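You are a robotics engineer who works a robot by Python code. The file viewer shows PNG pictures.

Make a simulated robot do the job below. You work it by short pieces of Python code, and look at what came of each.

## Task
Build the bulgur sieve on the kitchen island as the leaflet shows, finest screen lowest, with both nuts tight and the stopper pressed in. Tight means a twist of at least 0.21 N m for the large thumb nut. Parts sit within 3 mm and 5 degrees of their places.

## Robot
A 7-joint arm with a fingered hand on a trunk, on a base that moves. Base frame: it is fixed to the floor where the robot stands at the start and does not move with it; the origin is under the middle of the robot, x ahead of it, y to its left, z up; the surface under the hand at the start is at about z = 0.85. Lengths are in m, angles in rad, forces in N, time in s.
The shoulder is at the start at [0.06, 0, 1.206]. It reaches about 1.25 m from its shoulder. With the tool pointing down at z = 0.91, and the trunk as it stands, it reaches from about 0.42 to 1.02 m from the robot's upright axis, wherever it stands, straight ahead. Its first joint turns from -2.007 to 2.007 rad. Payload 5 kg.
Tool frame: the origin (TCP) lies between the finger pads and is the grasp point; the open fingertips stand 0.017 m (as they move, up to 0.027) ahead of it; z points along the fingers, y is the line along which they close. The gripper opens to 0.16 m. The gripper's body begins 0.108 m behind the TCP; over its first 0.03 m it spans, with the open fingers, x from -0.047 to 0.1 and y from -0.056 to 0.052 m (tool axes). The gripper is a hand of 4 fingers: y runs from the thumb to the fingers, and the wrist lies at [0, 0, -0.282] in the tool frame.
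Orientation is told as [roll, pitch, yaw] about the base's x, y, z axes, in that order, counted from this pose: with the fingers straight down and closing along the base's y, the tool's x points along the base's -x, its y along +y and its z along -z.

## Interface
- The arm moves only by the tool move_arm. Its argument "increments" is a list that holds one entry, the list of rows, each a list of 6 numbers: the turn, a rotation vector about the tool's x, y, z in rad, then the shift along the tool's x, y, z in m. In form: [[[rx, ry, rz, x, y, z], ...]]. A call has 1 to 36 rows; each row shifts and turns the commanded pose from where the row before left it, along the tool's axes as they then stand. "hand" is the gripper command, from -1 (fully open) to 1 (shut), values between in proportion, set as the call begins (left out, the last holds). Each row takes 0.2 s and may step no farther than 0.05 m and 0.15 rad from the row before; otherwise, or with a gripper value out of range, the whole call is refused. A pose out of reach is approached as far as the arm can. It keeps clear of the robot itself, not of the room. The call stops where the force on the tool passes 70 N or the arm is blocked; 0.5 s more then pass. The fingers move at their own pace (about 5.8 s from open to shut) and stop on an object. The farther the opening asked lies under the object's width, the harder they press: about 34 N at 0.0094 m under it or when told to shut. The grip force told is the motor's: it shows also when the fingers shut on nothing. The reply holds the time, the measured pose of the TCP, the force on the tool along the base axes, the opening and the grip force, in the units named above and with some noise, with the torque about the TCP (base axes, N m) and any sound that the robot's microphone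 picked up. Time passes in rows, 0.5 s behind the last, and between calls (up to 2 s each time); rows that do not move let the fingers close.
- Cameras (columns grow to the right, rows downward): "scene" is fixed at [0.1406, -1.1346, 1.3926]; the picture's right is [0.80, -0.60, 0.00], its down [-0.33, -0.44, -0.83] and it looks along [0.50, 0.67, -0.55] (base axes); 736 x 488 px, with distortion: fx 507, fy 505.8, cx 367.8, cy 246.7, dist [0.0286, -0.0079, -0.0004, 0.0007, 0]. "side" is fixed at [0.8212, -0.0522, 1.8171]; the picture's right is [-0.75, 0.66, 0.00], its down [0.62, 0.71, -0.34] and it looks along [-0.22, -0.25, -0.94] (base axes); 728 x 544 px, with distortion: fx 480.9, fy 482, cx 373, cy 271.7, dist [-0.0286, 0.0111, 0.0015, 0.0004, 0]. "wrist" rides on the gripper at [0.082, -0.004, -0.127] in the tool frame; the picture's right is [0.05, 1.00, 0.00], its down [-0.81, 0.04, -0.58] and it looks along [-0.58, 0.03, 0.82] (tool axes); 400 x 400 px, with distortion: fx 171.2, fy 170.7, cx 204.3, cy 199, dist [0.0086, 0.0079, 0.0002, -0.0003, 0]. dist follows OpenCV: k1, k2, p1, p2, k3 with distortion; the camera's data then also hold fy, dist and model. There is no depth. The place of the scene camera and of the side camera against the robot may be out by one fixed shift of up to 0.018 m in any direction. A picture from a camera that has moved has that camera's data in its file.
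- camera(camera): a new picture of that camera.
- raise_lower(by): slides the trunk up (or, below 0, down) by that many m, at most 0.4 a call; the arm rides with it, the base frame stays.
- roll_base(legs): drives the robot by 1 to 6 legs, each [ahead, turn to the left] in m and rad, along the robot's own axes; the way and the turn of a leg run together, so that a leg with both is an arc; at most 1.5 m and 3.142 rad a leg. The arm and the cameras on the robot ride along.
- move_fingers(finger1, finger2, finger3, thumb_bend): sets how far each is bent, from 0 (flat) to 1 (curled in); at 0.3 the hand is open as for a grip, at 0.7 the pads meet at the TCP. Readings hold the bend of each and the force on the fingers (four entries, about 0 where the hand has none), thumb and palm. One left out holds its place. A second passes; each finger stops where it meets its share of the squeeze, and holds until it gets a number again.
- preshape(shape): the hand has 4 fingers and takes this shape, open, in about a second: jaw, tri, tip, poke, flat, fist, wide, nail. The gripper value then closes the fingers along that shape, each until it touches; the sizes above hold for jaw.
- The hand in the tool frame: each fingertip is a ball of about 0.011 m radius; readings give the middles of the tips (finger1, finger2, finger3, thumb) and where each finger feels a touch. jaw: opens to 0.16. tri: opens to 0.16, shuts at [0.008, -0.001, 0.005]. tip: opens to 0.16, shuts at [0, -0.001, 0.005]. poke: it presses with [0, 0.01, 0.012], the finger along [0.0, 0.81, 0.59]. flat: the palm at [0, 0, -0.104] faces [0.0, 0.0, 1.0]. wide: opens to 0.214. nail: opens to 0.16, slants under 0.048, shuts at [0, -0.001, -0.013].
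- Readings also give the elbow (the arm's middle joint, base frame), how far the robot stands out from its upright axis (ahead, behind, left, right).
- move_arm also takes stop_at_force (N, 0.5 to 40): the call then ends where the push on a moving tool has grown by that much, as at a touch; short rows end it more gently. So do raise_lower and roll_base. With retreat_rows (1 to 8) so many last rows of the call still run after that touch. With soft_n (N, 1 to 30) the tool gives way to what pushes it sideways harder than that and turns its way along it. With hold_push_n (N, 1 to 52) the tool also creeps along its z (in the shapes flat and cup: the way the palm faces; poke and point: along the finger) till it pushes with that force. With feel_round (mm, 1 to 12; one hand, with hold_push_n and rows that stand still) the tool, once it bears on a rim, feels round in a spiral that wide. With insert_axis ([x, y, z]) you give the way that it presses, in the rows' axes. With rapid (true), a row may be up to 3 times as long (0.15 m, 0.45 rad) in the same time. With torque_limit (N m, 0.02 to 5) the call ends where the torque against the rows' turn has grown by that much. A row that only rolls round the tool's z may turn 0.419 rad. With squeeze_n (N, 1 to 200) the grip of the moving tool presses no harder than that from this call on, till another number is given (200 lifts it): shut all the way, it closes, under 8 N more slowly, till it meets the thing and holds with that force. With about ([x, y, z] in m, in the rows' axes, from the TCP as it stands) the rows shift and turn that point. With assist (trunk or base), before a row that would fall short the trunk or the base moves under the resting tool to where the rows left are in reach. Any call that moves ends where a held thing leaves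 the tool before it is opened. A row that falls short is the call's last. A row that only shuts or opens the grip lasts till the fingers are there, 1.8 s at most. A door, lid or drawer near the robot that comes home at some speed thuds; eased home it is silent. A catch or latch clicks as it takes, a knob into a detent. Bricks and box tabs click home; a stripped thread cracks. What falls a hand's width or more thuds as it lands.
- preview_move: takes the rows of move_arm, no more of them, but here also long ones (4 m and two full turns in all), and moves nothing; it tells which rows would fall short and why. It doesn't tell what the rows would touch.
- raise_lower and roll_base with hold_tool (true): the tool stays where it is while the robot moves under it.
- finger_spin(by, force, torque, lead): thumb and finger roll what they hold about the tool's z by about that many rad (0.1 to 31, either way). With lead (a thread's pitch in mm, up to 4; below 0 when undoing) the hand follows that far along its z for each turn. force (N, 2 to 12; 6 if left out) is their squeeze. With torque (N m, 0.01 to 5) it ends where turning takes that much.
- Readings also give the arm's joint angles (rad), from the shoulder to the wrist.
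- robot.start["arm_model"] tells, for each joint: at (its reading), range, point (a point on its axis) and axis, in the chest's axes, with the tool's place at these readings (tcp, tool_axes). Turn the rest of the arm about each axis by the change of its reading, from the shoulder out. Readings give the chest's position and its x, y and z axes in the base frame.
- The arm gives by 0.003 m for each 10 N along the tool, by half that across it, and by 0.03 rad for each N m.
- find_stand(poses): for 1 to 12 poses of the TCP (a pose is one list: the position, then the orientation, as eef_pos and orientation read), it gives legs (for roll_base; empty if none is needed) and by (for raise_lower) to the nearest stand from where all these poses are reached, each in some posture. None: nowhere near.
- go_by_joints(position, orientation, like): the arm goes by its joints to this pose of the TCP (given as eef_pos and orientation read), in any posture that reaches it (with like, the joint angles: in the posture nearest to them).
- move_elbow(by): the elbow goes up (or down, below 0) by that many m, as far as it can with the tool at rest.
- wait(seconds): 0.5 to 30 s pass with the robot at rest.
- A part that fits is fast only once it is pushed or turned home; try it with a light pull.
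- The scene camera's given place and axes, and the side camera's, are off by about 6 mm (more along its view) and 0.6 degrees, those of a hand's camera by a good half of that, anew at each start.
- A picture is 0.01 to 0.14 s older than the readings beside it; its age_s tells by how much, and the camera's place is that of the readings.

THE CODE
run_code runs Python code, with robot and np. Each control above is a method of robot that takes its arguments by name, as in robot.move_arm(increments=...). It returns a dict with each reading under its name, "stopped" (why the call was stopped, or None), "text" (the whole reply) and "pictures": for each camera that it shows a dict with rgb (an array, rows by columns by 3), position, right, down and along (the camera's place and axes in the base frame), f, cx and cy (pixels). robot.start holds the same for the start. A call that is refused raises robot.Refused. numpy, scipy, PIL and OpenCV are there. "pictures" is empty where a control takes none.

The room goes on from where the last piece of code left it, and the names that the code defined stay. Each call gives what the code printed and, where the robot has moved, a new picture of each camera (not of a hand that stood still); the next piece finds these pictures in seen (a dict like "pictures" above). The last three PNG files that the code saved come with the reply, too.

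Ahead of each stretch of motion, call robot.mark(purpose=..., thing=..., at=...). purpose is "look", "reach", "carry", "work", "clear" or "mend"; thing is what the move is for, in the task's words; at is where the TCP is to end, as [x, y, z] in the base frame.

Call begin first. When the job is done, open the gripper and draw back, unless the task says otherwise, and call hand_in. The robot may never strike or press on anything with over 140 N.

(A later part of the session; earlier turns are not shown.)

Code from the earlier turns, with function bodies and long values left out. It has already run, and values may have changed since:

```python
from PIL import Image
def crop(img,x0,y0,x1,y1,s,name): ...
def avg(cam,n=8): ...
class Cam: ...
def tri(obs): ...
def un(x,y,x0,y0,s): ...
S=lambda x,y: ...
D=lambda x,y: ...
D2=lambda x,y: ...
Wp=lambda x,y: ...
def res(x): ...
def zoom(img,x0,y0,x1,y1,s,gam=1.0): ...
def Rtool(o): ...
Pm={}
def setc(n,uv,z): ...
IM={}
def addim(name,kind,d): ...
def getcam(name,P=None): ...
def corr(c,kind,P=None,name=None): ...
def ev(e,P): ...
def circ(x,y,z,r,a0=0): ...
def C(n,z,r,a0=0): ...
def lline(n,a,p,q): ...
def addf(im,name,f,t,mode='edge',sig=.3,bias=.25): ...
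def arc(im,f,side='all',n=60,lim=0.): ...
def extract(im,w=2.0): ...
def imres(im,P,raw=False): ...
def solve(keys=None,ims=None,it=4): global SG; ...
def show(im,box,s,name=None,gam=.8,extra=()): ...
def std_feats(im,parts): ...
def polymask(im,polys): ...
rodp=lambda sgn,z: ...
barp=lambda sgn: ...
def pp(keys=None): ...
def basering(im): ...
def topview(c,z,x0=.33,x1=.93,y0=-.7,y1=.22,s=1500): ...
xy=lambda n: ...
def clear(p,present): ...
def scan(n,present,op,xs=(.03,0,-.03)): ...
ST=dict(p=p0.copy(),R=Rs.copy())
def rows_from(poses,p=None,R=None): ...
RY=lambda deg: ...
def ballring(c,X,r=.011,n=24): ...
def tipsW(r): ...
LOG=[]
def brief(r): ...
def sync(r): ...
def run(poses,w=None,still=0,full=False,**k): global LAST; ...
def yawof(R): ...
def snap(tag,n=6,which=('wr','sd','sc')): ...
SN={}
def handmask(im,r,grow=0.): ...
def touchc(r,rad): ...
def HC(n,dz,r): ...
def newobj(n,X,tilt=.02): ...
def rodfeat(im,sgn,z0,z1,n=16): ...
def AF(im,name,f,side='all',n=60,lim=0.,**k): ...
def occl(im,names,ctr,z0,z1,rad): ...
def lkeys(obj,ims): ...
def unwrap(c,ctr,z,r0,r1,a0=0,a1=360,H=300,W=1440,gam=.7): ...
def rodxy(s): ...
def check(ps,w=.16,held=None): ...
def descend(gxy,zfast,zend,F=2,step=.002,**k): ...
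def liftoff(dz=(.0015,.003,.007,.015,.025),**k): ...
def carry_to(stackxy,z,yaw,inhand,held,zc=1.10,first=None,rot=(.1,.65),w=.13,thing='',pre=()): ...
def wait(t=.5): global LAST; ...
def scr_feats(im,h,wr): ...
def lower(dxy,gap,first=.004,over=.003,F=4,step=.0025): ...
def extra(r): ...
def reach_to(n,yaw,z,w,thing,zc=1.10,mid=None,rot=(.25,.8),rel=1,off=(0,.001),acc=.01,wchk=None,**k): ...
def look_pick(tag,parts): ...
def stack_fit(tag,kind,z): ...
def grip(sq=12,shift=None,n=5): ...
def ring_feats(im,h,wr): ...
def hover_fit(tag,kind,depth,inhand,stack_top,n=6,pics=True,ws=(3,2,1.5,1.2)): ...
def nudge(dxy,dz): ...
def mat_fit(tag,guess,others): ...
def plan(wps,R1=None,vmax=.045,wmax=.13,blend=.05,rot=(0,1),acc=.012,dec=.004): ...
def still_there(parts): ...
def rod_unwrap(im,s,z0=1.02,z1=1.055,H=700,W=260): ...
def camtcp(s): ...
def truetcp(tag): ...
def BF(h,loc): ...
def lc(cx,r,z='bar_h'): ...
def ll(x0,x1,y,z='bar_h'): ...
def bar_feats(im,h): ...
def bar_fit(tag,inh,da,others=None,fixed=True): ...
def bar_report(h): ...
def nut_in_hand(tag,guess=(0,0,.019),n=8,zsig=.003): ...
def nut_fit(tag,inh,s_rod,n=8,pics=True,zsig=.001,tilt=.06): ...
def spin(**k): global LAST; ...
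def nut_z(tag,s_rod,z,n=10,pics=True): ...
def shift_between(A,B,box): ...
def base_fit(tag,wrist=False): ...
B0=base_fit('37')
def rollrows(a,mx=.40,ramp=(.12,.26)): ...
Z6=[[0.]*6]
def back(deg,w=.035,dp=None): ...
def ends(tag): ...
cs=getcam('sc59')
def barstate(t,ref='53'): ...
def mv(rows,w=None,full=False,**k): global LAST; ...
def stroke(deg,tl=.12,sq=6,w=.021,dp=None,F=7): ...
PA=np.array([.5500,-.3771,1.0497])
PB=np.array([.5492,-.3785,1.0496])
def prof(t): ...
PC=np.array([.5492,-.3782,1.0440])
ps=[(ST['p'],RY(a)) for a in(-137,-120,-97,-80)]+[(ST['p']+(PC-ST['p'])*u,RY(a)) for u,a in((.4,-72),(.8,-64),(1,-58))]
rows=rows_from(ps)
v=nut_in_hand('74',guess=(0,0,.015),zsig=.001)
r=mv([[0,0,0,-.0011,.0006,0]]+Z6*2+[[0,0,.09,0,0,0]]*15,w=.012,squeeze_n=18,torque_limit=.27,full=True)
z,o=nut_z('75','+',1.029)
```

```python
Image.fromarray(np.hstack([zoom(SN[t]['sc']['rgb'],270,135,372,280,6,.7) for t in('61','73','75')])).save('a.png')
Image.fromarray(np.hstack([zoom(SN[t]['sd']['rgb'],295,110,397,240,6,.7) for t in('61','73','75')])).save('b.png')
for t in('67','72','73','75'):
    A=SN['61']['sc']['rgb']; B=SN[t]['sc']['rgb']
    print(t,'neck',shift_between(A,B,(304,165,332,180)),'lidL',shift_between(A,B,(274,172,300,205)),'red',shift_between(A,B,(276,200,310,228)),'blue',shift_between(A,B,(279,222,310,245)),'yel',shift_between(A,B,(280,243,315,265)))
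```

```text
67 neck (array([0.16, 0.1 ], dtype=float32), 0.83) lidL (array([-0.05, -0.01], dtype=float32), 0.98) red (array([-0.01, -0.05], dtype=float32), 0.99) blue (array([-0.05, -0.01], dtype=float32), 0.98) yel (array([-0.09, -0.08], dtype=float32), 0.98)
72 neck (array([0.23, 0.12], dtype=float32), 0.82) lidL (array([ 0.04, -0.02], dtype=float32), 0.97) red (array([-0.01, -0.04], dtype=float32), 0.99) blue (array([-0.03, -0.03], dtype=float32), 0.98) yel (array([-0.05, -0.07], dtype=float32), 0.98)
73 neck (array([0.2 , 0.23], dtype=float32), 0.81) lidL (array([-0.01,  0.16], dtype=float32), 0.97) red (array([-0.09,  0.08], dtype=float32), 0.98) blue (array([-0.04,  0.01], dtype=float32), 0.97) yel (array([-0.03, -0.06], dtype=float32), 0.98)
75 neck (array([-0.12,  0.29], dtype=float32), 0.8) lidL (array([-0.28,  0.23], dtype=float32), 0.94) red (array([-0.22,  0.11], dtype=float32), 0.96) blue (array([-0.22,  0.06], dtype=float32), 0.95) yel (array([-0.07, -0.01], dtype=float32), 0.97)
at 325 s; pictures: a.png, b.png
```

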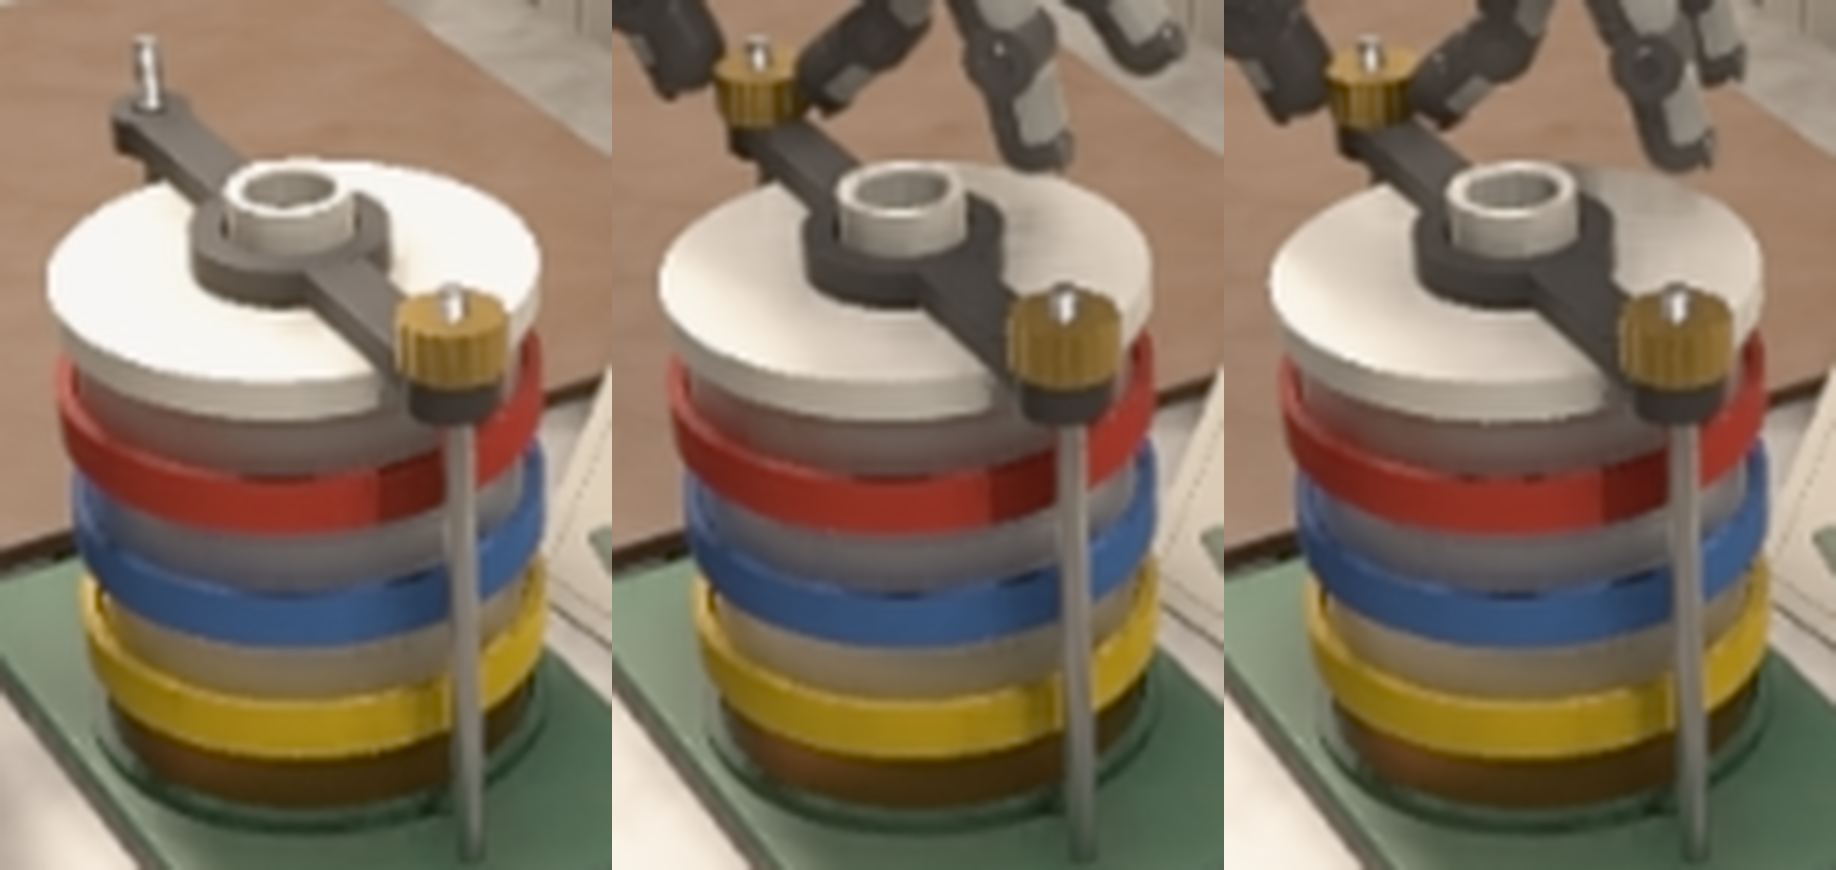

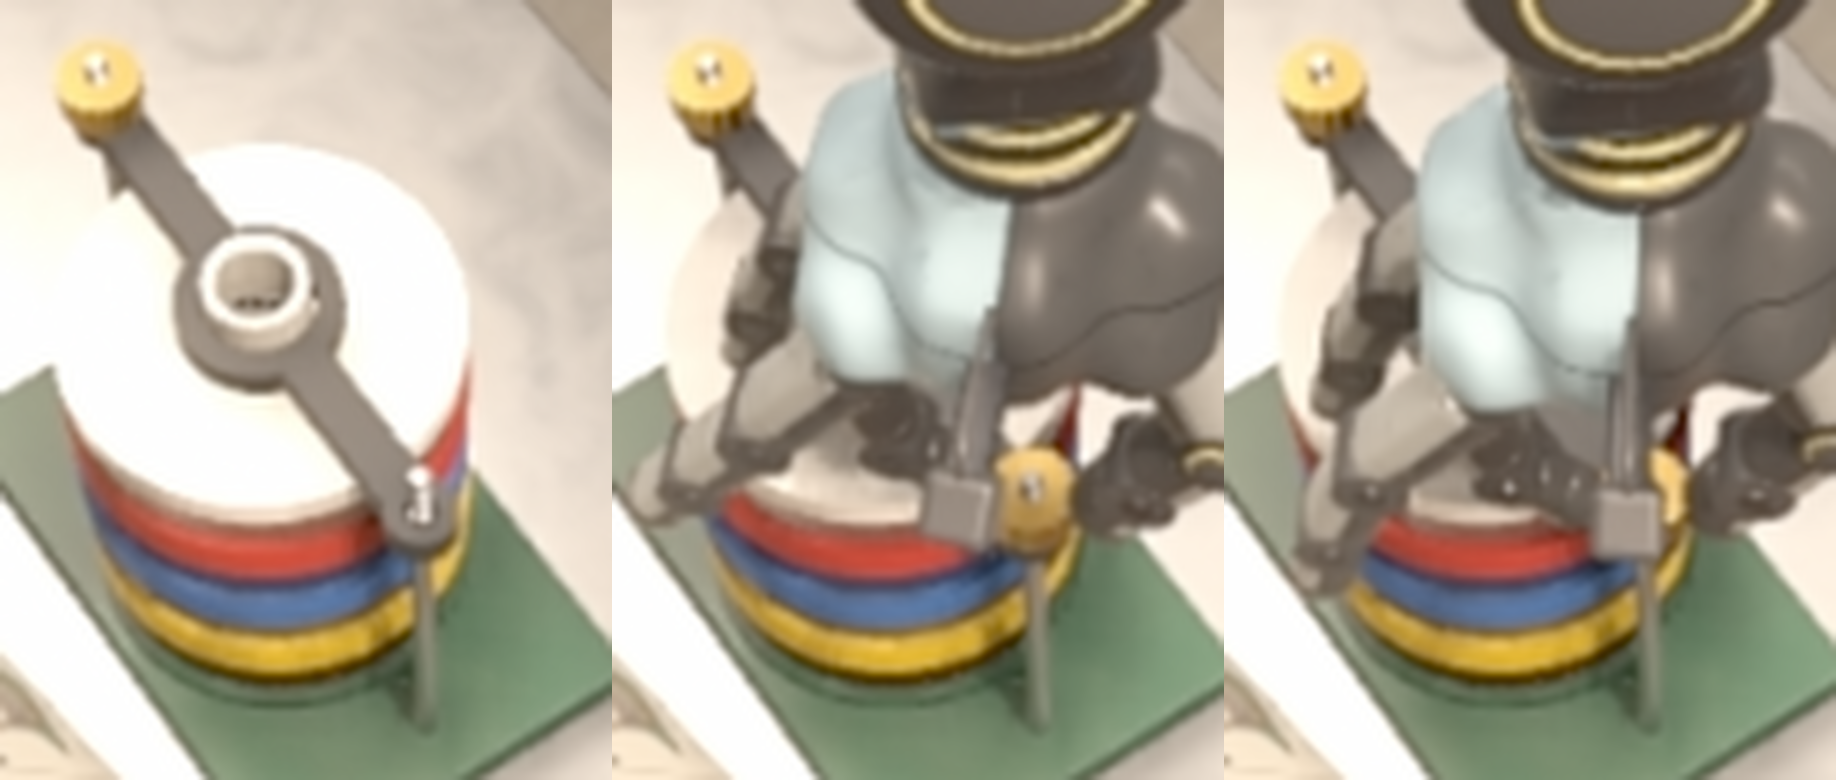

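```python
robot.mark(purpose='work',thing='second thumb nut',at=[float(x) for x in ST['p']])
r=mv(Z6+rollrows(-1.35),w=.035,stop_at_force=6); extra(r)
if not r['stopped']:
    r=mv(Z6+[[0,0,.09,0,0,0]]*15,w=.008,squeeze_n=22,torque_limit=.32,full=True)
z,o=nut_z('76','+',1.0285); print(base_fit('76')-B0); Image.fromarray(o).save('a.png'); barstate('76','75'); prof('76')
```

```text
t 328.0 stop None pos [0.5486, -0.3778, 1.0448] rpy° [  0.     0.   -57.58] F [-0.3, -0.2, 0.6] M [-0.02, -0.02, 0.02] w 0.0342 gf 0.1
    finger forces: [0.0, 0.0, 0.1, 0.0, 0.1, 0.0]
clock: 334.9
eef_pos: [0.5494, -0.3783, 1.0426]
orientation: [0.004, 0.0, -2.352]
force: [-2.9, 1.2, 0.4]
moment: [0.0, -0.07, 0.3]
grip_width: 0.0214
grasp_force: 22.4
shape: tip
bend: [0.27, 0.65, 0.26, 0.64]
finger forces: [0.1, 20.2, 0.1, 0.1, 23.9, 0.1]
fingertips: [[0.03, 0.0957, 0.0051], [0.0001, 0.0195, 0.0064], [-0.0289, 0.0956, 0.0053], [0.0001, -0.0235, 0.0035]]
touch: [-, [-0.0019, 0.0128, 0.006], -, [0.0004, -0.0137, 0.0035]]
joint angles: [0.757, 0.483, 0.126, 1.901, -0.086, 0.759, 0.194]
elbow: [0.2597, -0.1825, 1.6287]
joints allow a turn about the tool's z of: [3.84, -4.014]
trunk travel left (down, up): [-0.563, 0.427]
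robot x, y, heading: [0.0006, -0.0002, 0.002]
stands out: [0.655, 0.31, 0.35, 0.484]
chest position: [-0.0009, -0.0004, 1.2078]
chest axes: [[1.0, 0.0001, 0.0], [-0.0001, 1.0, 0.0], [0.0, 0.0, 1.0]]
nut bottom z 1.0290(0.3) xy off [-0.  0.]
[-0.0002 -0.0001  0.0005]
76 vs 75 boss- (array([-0.05, -0.04], dtype=float32), 1.0) boss+ side (array([0.1 , 0.13], dtype=float32), 0.95) boss+ scene (array([-0.07, -0.12], dtype=float32), 0.94) [52. 54. 46. 25. 25. 26. 26. 26. 32. 53. 60. 59. 59.]
76 far [52. 54. 46. 25. 25. 26. 26. 26. 32. 53. 60. 59. 59.] near nut [ 94. 104. 126. 123. 113. 100.  90.  67.  64.  64.  64.  62.  62.  63.  45.  28.] boss [47. 28. 19. 20. 21. 23. 55.]
at 335 s; pictures: scene, wrist, side, a.png
```

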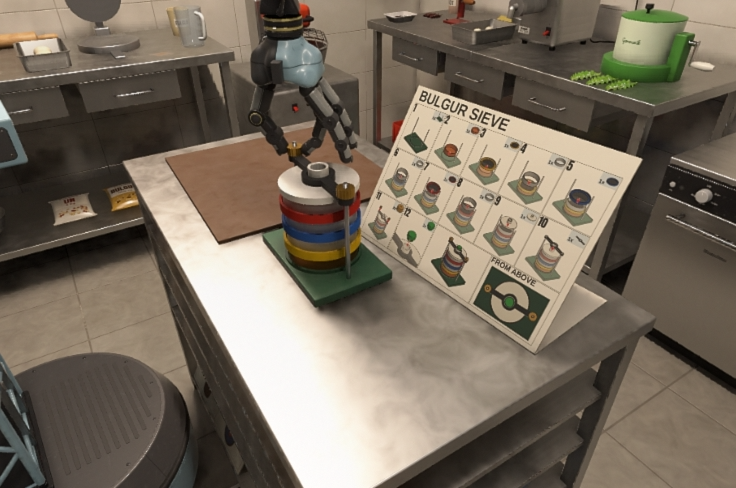

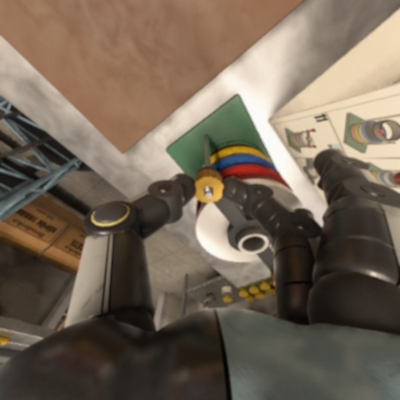

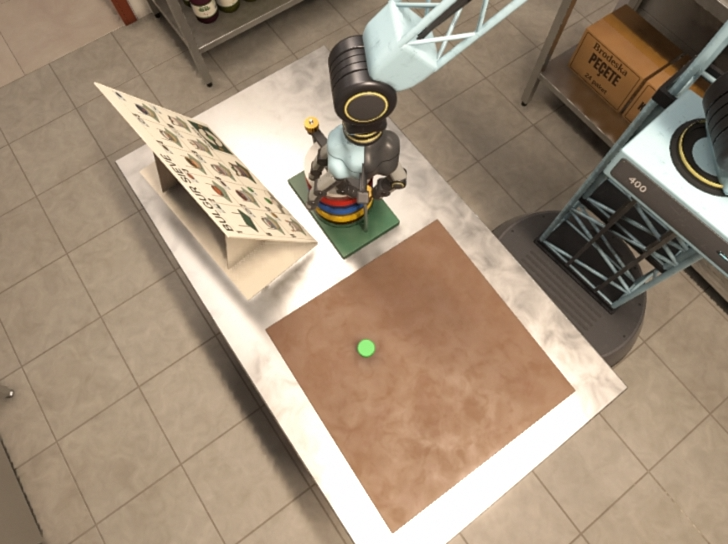

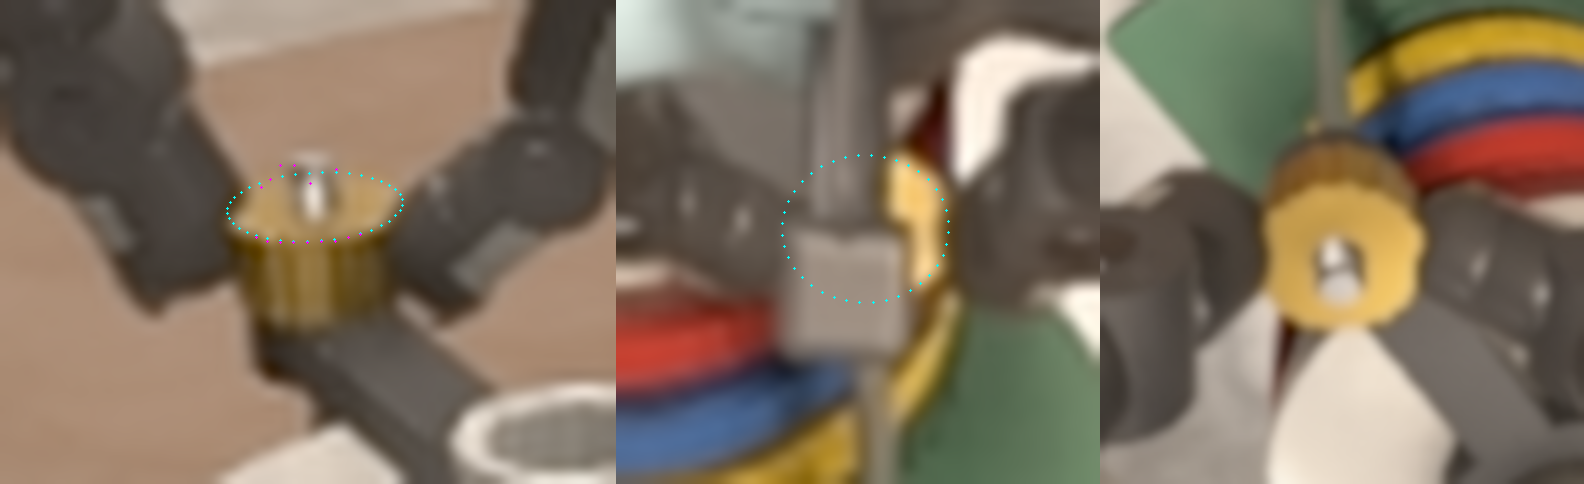

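```python
PD=np.array([.5284,-.5610,1.0445]); p=ST['p'].copy()
ps=[(p,ST['R'])]+plan([(p[0],p[1],1.095),(PD[0],PD[1],1.095),PD],RY(-58),blend=[.025,.025],rot=(.1,.85),dec=.003,acc=.008)
for q,Q in ps: print(np.round(q,4),round(yawof(Q)),end='; ')
robot.mark(purpose='reach',thing='first thumb nut',at=[float(x) for x in PD])
if check(ps,.04)>.009:
    r=run(ps,w=.040); extra(r)
    v=nut_in_hand('77',guess=(0,0,.015),zsig=.0005); print('nut-tcp',Rtool(r['orientation'])@v)
    z,o=nut_z('77b','+',1.0286); Image.fromarray(o).save('a.png'); prof('77b')
```

```text
[ 0.5503 -0.3788  1.044 ] -135; [ 0.5503 -0.3788  1.0483] -135; [ 0.5503 -0.3788  1.0604] -135; [ 0.5501 -0.3802  1.0802] -135; [ 0.5482 -0.396   1.0943] -129; [ 0.5463 -0.4116  1.095 ] -122; [ 0.5445 -0.4266  1.095 ] -114; [ 0.5428 -0.4415  1.095 ] -107; [ 0.541  -0.4565  1.095 ] -100; [ 0.5392 -0.4713  1.095 ] -93; [ 0.5374 -0.4861  1.095 ] -85; [ 0.5356 -0.5008  1.095 ] -78; [ 0.5339 -0.5153  1.095 ] -71; [ 0.5321 -0.5302  1.095 ] -64; [ 0.53   -0.5477  1.0932] -59; [ 0.5286 -0.559   1.0821] -58; [ 0.5284 -0.561   1.0689] -58; [ 0.5284 -0.561   1.0584] -58; [ 0.5284 -0.561   1.0508] -58; [ 0.5284 -0.561   1.0462] -58; [ 0.5284 -0.561   1.0445] -58; rows 21 clear rods (np.float64(0.013), 0) leaflet (np.float64(0.133), 0)
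t 340.4 stop None pos [0.5283, -0.561, 1.0459] rpy° [ -0.17  -0.06 -57.75] F [0.5, -0.7, -0.1] M [-0.04, 0.04, 0.0] w 0.0409 gf 0.1
    finger forces: [0.0, 0.0, 0.1, 0.0, 0.1, 0.1]
n77x=0.5271(0.4)  n77y=-0.5619(0.4)  n77z=1.0298(0.5)  n77tx=0.0158(26.1)  n77ty=0.0392(27.6)
(np.float64(15.275686466462416), 57) nut bottom centre in hand [-0.001   0.0006  0.0151]
nut-tcp [ 0.001  -0.0005 -0.0151]
nut bottom z 1.0287(0.2) xy off [-0.0004  0.0001]
77b far [50. 49. 46. 36. 39. 39. 32. 26. 29. 49. 55. 55. 54.] near nut [103. 118. 140. 138. 127. 109.  99.  79.  77.  76.  73.  70.  68.  67.  47.  28.] boss [48. 28. 18. 21. 22. 24. 54.]
at 340 s; pictures: scene, wrist, side, a.png
```

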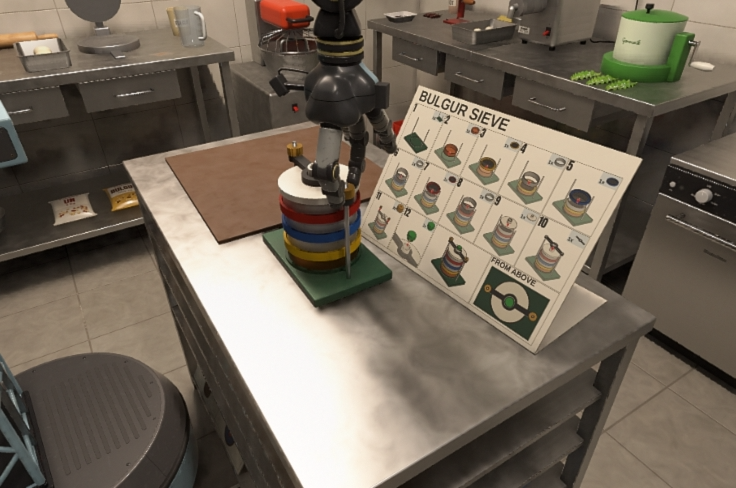

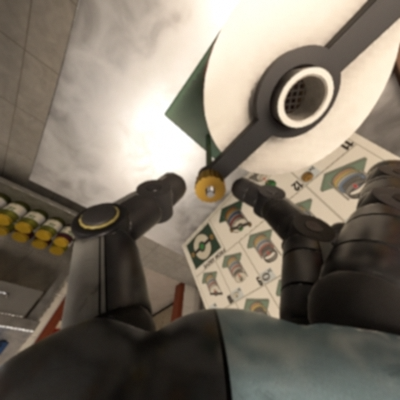

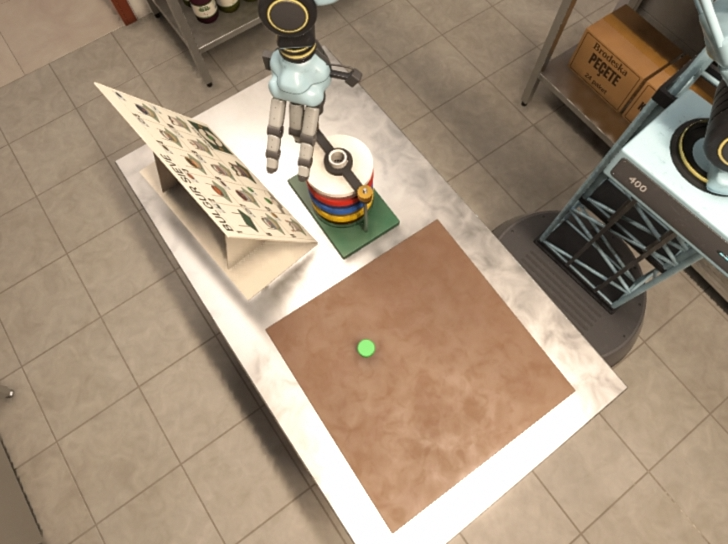

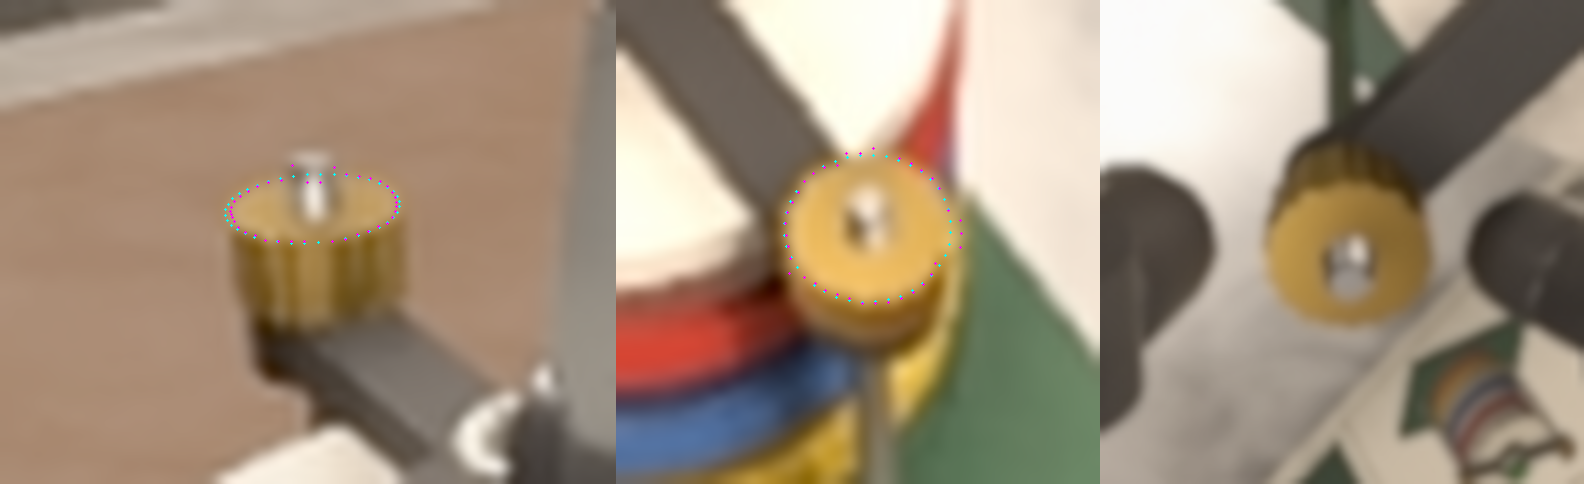

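```python
robot.mark(purpose='work',thing='first thumb nut',at=[float(x) for x in PD])
r=mv([[0,0,0,-.0006,.0007,.0005]]+Z6*3+[[0,0,.08,0,0,0]]*5,w=.008,squeeze_n=22,torque_limit=.34,full=True)
snap('78'); print(base_fit('78')-B0)
if not r['stopped'] and r['moment'][2]<.27:
    m0=r['moment'][2]
    r=mv([[0,0,.095,0,0,0]]*10,torque_limit=max(.08,.35-m0),full=True)
z,o=nut_z('79','-',1.0292); print(base_fit('79')-B0); Image.fromarray(o).save('a.png'); prof('79')
```

```text
clock: 343.2
eef_pos: [0.5288, -0.5607, 1.0437]
orientation: [0.001, 0.003, -1.407]
force: [2.5, -1.5, 0.4]
moment: [0.03, -0.03, 0.19]
grip_width: 0.0229
grasp_force: 21.7
shape: tip
bend: [0.23, 0.65, 0.26, 0.64]
finger forces: [0.1, 19.7, 0.0, 0.1, 18.1, 0.0]
fingertips: [[0.0303, 0.0997, 0.0029], [-0.0008, 0.0196, 0.0055], [-0.0301, 0.096, 0.004], [0.0001, -0.0228, 0.0026]]
touch: [-, [0.0004, 0.0131, 0.006], -, [0.0006, -0.0141, 0.0031]]
joint angles: [1.08, 0.681, 0.298, 1.571, -0.229, 0.927, -0.871]
elbow: [0.2349, -0.2987, 1.57]
joints allow a turn about the tool's z of: [4.712, -2.618]
trunk travel left (down, up): [-0.563, 0.427]
robot x, y, heading: [0.0006, -0.0002, 0.002]
stands out: [0.642, 0.31, 0.35, 0.629]
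chest position: [0.0, -0.0004, 1.2073]
chest axes: [[1.0, 0.0001, -0.0004], [-0.0001, 1.0, 0.0005], [0.0004, -0.0005, 1.0]]
[-0.0001 -0.0001  0.0002]
clock: 345.5
eef_pos: [0.5284, -0.5603, 1.044]
orientation: [0.004, 0.005, -2.353]
force: [-2.9, -1.3, -0.5]
moment: [0.0, 0.02, 0.29]
grip_width: 0.0224
grasp_force: 21.3
shape: tip
bend: [0.23, 0.65, 0.26, 0.64]
finger forces: [0.0, 19.6, 0.0, 0.0, 21.3, 0.1]
fingertips: [[0.0303, 0.0997, 0.0029], [-0.0008, 0.0196, 0.0055], [-0.0301, 0.096, 0.004], [0.0001, -0.0228, 0.0026]]
touch: [-, [-0.0003, 0.0129, 0.0061], -, [-0.0011, -0.014, 0.0033]]
joint angles: [0.918, 0.66, 0.059, 1.576, -0.04, 0.904, -0.061]
elbow: [0.2726, -0.2682, 1.5792]
joints allow a turn about the tool's z of: [3.84, -3.665]
trunk travel left (down, up): [-0.563, 0.427]
robot x, y, heading: [0.0006, -0.0002, 0.002]
stands out: [0.637, 0.31, 0.35, 0.666]
chest position: [-0.0003, -0.0003, 1.2073]
chest axes: [[1.0, 0.0, -0.0001], [0.0, 1.0, 0.0004], [0.0001, -0.0004, 1.0]]
nut bottom z 1.0291(0.3) xy off [-0.     -0.0002]
[-0.0001 -0.     -0.0001]
79 far [50. 52. 51. 25. 23. 25. 25. 24. 27. 46. 56. 55. 54.] near nut [100. 119. 143. 141. 126. 107. 100.  76.  61.  46.  36.  34.  37.  38.  32.  29.] boss [43. 25. 18. 21. 21. 24. 57.]
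at 345 s; pictures: scene, wrist, side, a.png
```

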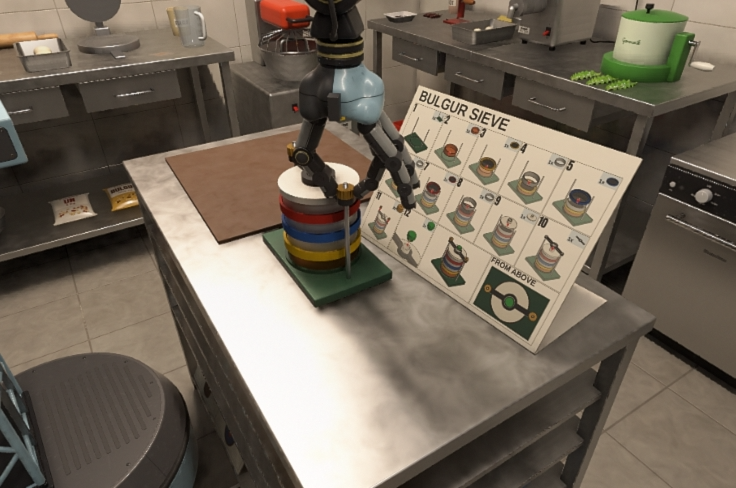

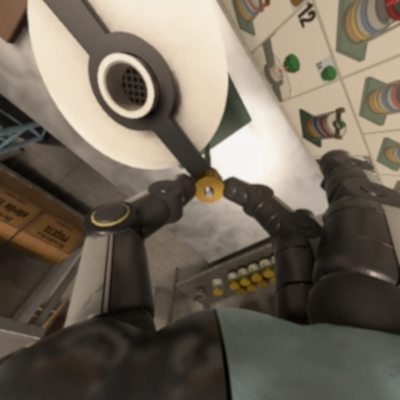

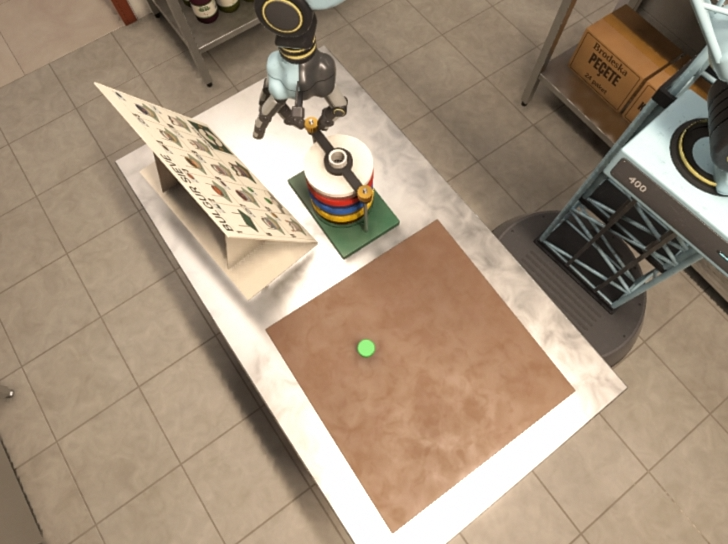

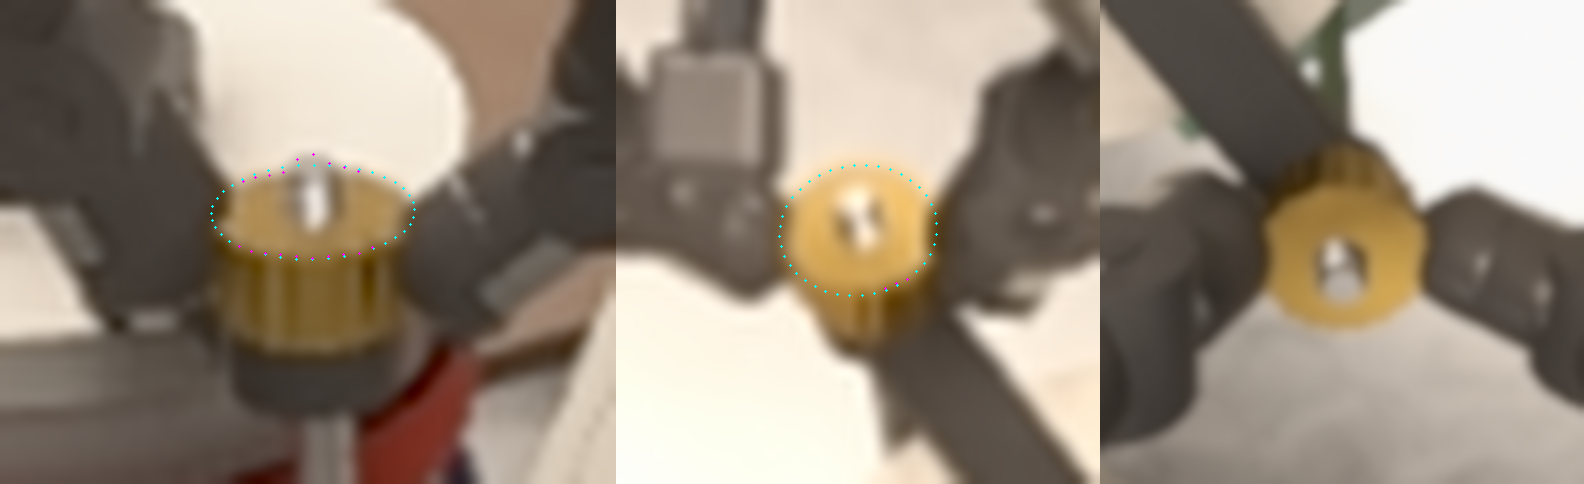

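```python
for i in range(2): r=wait(.5)
print([l['moment'][2] for l in LOG[-40:] if l['grasp_force']<1], np.mean([l['moment'][2] for l in LOG[-40:] if l['grasp_force']<1]))
print([k for k in Pm if k.startswith(('stp','neck','lid_'))], [Pm[k] for k in Pm if k.startswith(('stp','neck','lid_'))])
s=SN['79']
Image.fromarray(np.hstack([zoom(SN['61']['sc']['rgb'],385,210,445,275,12,.8),zoom(SN['74']['wr']['rgb'],345,60,400,125,12,.8)[:780],])).save('a.png')
Image.fromarray(np.hstack([zoom(SN['65']['wr']['rgb'],160,210,200,250,16,.8),zoom(SN['61']['wr']['rgb'],225,285,265,325,16,.8)])).save('b.png')
for t in SN:
    if 'wr' in SN[t] and 'r' in SN[t]:
        p=np.array(SN[t]['r']['eef_pos']); d=np.linalg.norm(p-np.r_[xy('stp'),.87])
        if d<.25: print(t,np.round(p,3),round(d,3),round(np.degrees(SN[t]['r']['orientation'][2])))
```

```text
t 346.0 stop None pos [0.5284, -0.5602, 1.044] rpy° [   0.23    0.29 -134.7 ] F [-2.1, 0.0, 0.0] M [-0.01, -0.03, 0.25] w 0.0224 gf 22.0
mean force [-2.67, 0.2, 0.0]
t 346.5 stop None pos [0.5284, -0.5602, 1.044] rpy° [   0.23    0.29 -134.7 ] F [-2.8, -0.2, 0.2] M [0.02, -0.04, 0.26] w 0.0224 gf 21.7
mean force [-2.77, -0.21, 0.09]
[0.01, -0.01, 0.01, -0.05, -0.02, 0.03, -0.02, 0.0, 0.01, -0.03, -0.02, 0.0, -0.01, 0.0, 0.04, 0.02, 0.0] -0.0023529411764705885
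['stpx', 'stpy', 'lid_r', 'lid_h', 'neck_ri', 'neck_r', 'neck_h', 'stp_r', 'stp_h'] [np.float64(0.7164901426705615), np.float64(-0.18733944546883322), np.float64(0.06725826132870283), np.float64(0.010247068226631337), np.float64(0.01273909263797617), np.float64(0.017), np.float64(0.03267909816838992), np.float64(0.01580587408720925), np.float64(0.02037670940236742)]
6 [ 0.636 -0.253  0.914] 0.113 -150
7 [ 0.636 -0.256  0.878] 0.106 -150
8 [ 0.637 -0.255  0.902] 0.109 -150
13 [0.814 0.023 0.888] 0.233 -135
18 [0.671 0.041 0.882] 0.233 -124
19 [0.659 0.038 0.881] 0.232 -124
20 [0.659 0.038 0.881] 0.232 -124
21 [0.646 0.029 0.879] 0.228 -112
25 [ 0.778 -0.269  0.885] 0.103 -112
28 [ 0.654 -0.105  0.882] 0.104 -33
31 [ 0.795 -0.121  0.884] 0.104 -88
34 [ 0.513 -0.09   0.917] 0.231 -80
37 [ 0.495 -0.229  0.901] 0.228 -55
38 [ 0.495 -0.23   0.879] 0.226 -55
39 [ 0.494 -0.23   0.908] 0.229 -55
43 [ 0.556 -0.185  0.898] 0.163 -96
44 [ 0.554 -0.185  0.878] 0.162 -96
45 [ 0.553 -0.184  0.903] 0.167 -96
at 346 s; pictures: scene, wrist, side, a.png, b.png
```

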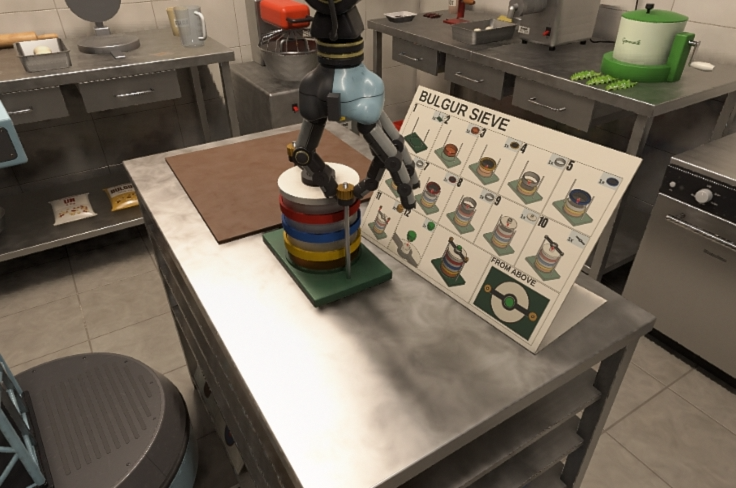

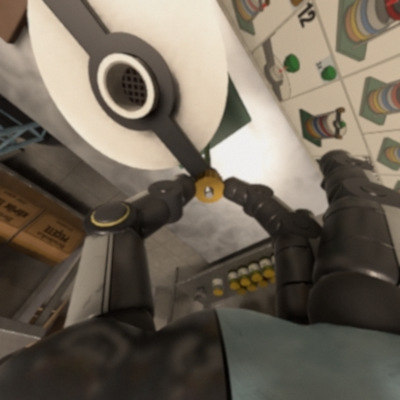

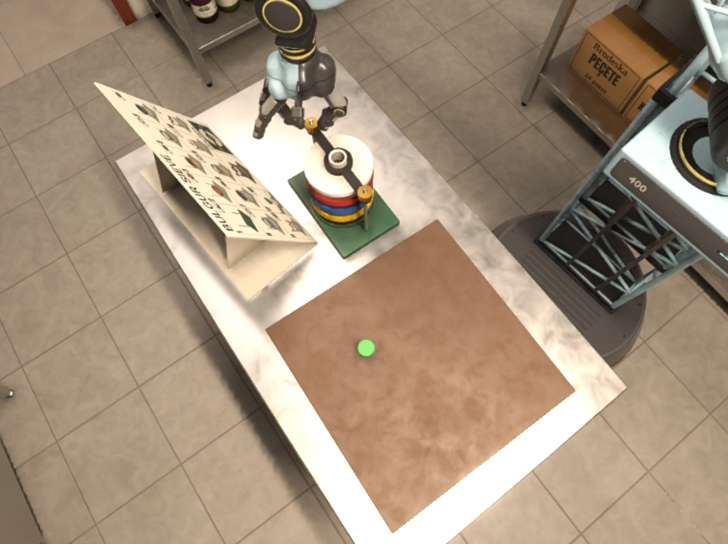

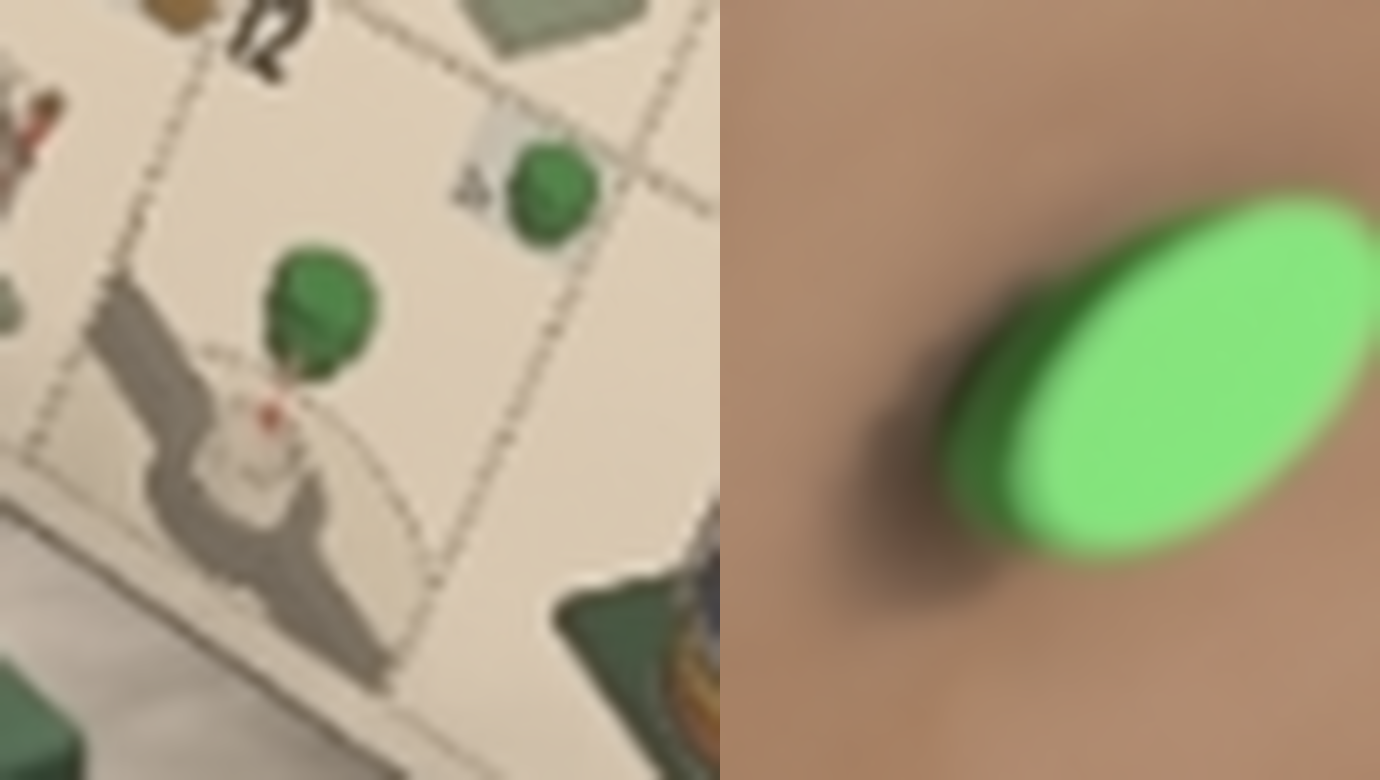

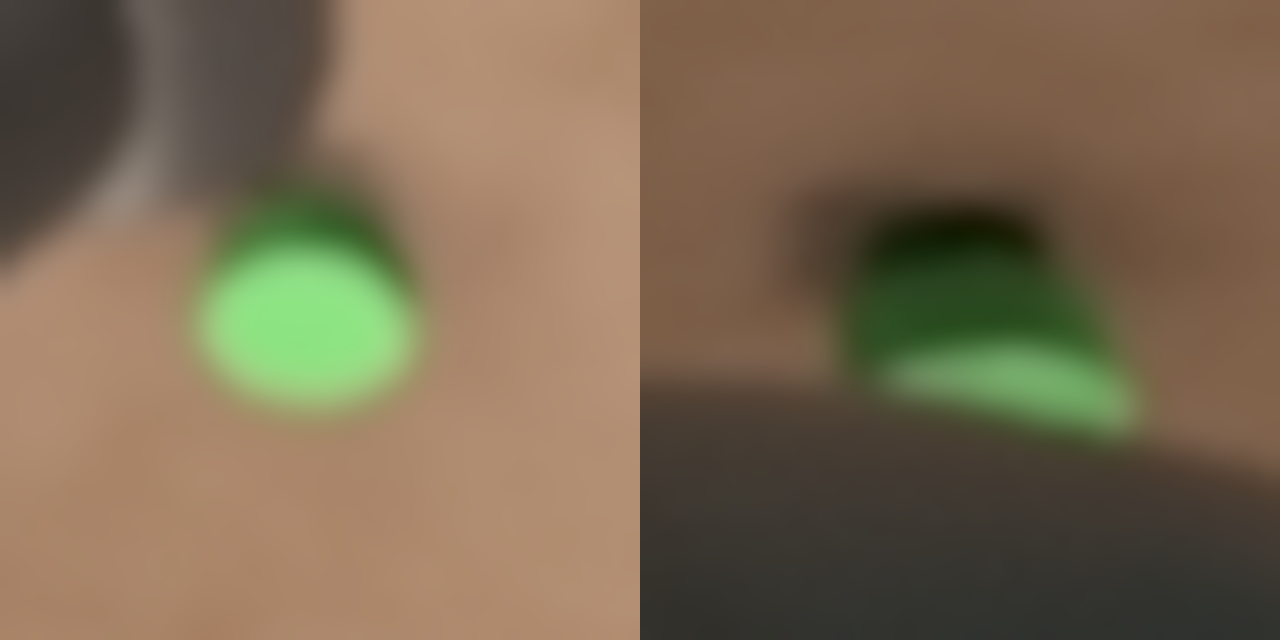

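```python
robot.mark(purpose='work',thing='first thumb nut',at=[float(x) for x in ST['p']])
r=mv(Z6+[[0,0,-a,0,0,0] for a in(.12,.28,.28,.12)],w=.035,stop_at_force=6); extra(r)
if not r['stopped']:
    r=mv(Z6+[[0,0,.1,0,0,0]]*8,w=.008,squeeze_n=23,torque_limit=.35,full=True)
z,o=nut_z('80','-',1.029); print(base_fit('80')-B0); Image.fromarray(o).save('a.png'); prof('80')
oo=[]
for t in('6','7','25','28','31','43','44','37'):
    addim('tmp','wr',SN[t]['wr']); u=getcam('tmp').proj(np.r_[xy('stp'),.87])[0].astype(int); del IM['tmp']; print(t,u)
    if 22<u[0]<378 and 22<u[1]<378: oo.append(zoom(SN[t]['wr']['rgb'],u[0]-22,u[1]-22,u[0]+22,u[1]+22,8,.7))
u=cs.proj(np.r_[xy('stp'),.87])[0].astype(int); print(u); oo.append(zoom(SN['61']['sc']['rgb'],u[0]-22,u[1]-22,u[0]+22,u[1]+22,8,.7))
Image.fromarray(np.hstack(oo)).save('b.png')
Image.fromarray(np.hstack([zoom(SN[t]['sc']['rgb'],u[0]-16,u[1]-16,u[0]+16,u[1]+16,16,.7) for t in('13','18','34')])).save('c.png')
```

```text
t 349.3 stop None pos [0.5299, -0.5614, 1.0457] rpy° [ -0.11   0.06 -89.38] F [-0.2, -0.6, 0.3] M [0.03, 0.02, 0.0] w 0.0346 gf 0.0
    finger forces: [0.0, 0.0, 0.0, 0.0, 0.1, 0.0]
clock: 353.3
eef_pos: [0.5288, -0.5601, 1.0443]
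orientation: [0.0, -0.003, -2.348]
force: [-3.8, -0.3, -0.4]
moment: [-0.01, -0.04, 0.35]
grip_width: 0.0225
grasp_force: 22.7
shape: tip
bend: [0.24, 0.66, 0.28, 0.64]
finger forces: [0.0, 22.0, 0.1, 0.0, 23.8, 0.0]
fingertips: [[0.0296, 0.0977, 0.0037], [0.0004, 0.0199, 0.0065], [-0.0305, 0.0946, 0.0037], [-0.0001, -0.0219, 0.0038]]
touch: [-, [-0.0011, 0.0127, 0.006], -, [0.0007, -0.0143, 0.0039]]
joint angles: [0.927, 0.663, 0.075, 1.573, -0.063, 0.908, -0.051]
elbow: [0.2686, -0.2703, 1.5729]
joints allow a turn about the tool's z of: [3.84, -3.665]
trunk travel left (down, up): [-0.563, 0.427]
robot x, y, heading: [0.0006, -0.0002, 0.002]
stands out: [0.636, 0.31, 0.35, 0.664]
chest position: [0.0, 0.0, 1.2074]
chest axes: [[1.0, 0.0, -0.0004], [0.0, 1.0, 0.0001], [0.0004, -0.0001, 1.0]]
nut bottom z 1.0290(0.3) xy off [-0.0001 -0.0002]
[-0.0001 -0.0001  0.0003]
80 far [49. 50. 50. 24. 23. 24. 25. 24. 27. 46. 56. 55. 54.] near nut [ 98. 114. 140. 140. 129. 112. 102.  80.  71.  60.  48.  39.  37.  37.  28.  21.] boss [48. 27. 18. 21. 21. 25. 63.]
6 [189  39]
7 [182  23]
25 [ 95 112]
28 [176 249]
31 [135 225]
43 [373 165]
44 [395 177]
37 [357 241]
[319 171]
at 353 s; pictures: scene, wrist, side, a.png, c.png
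```

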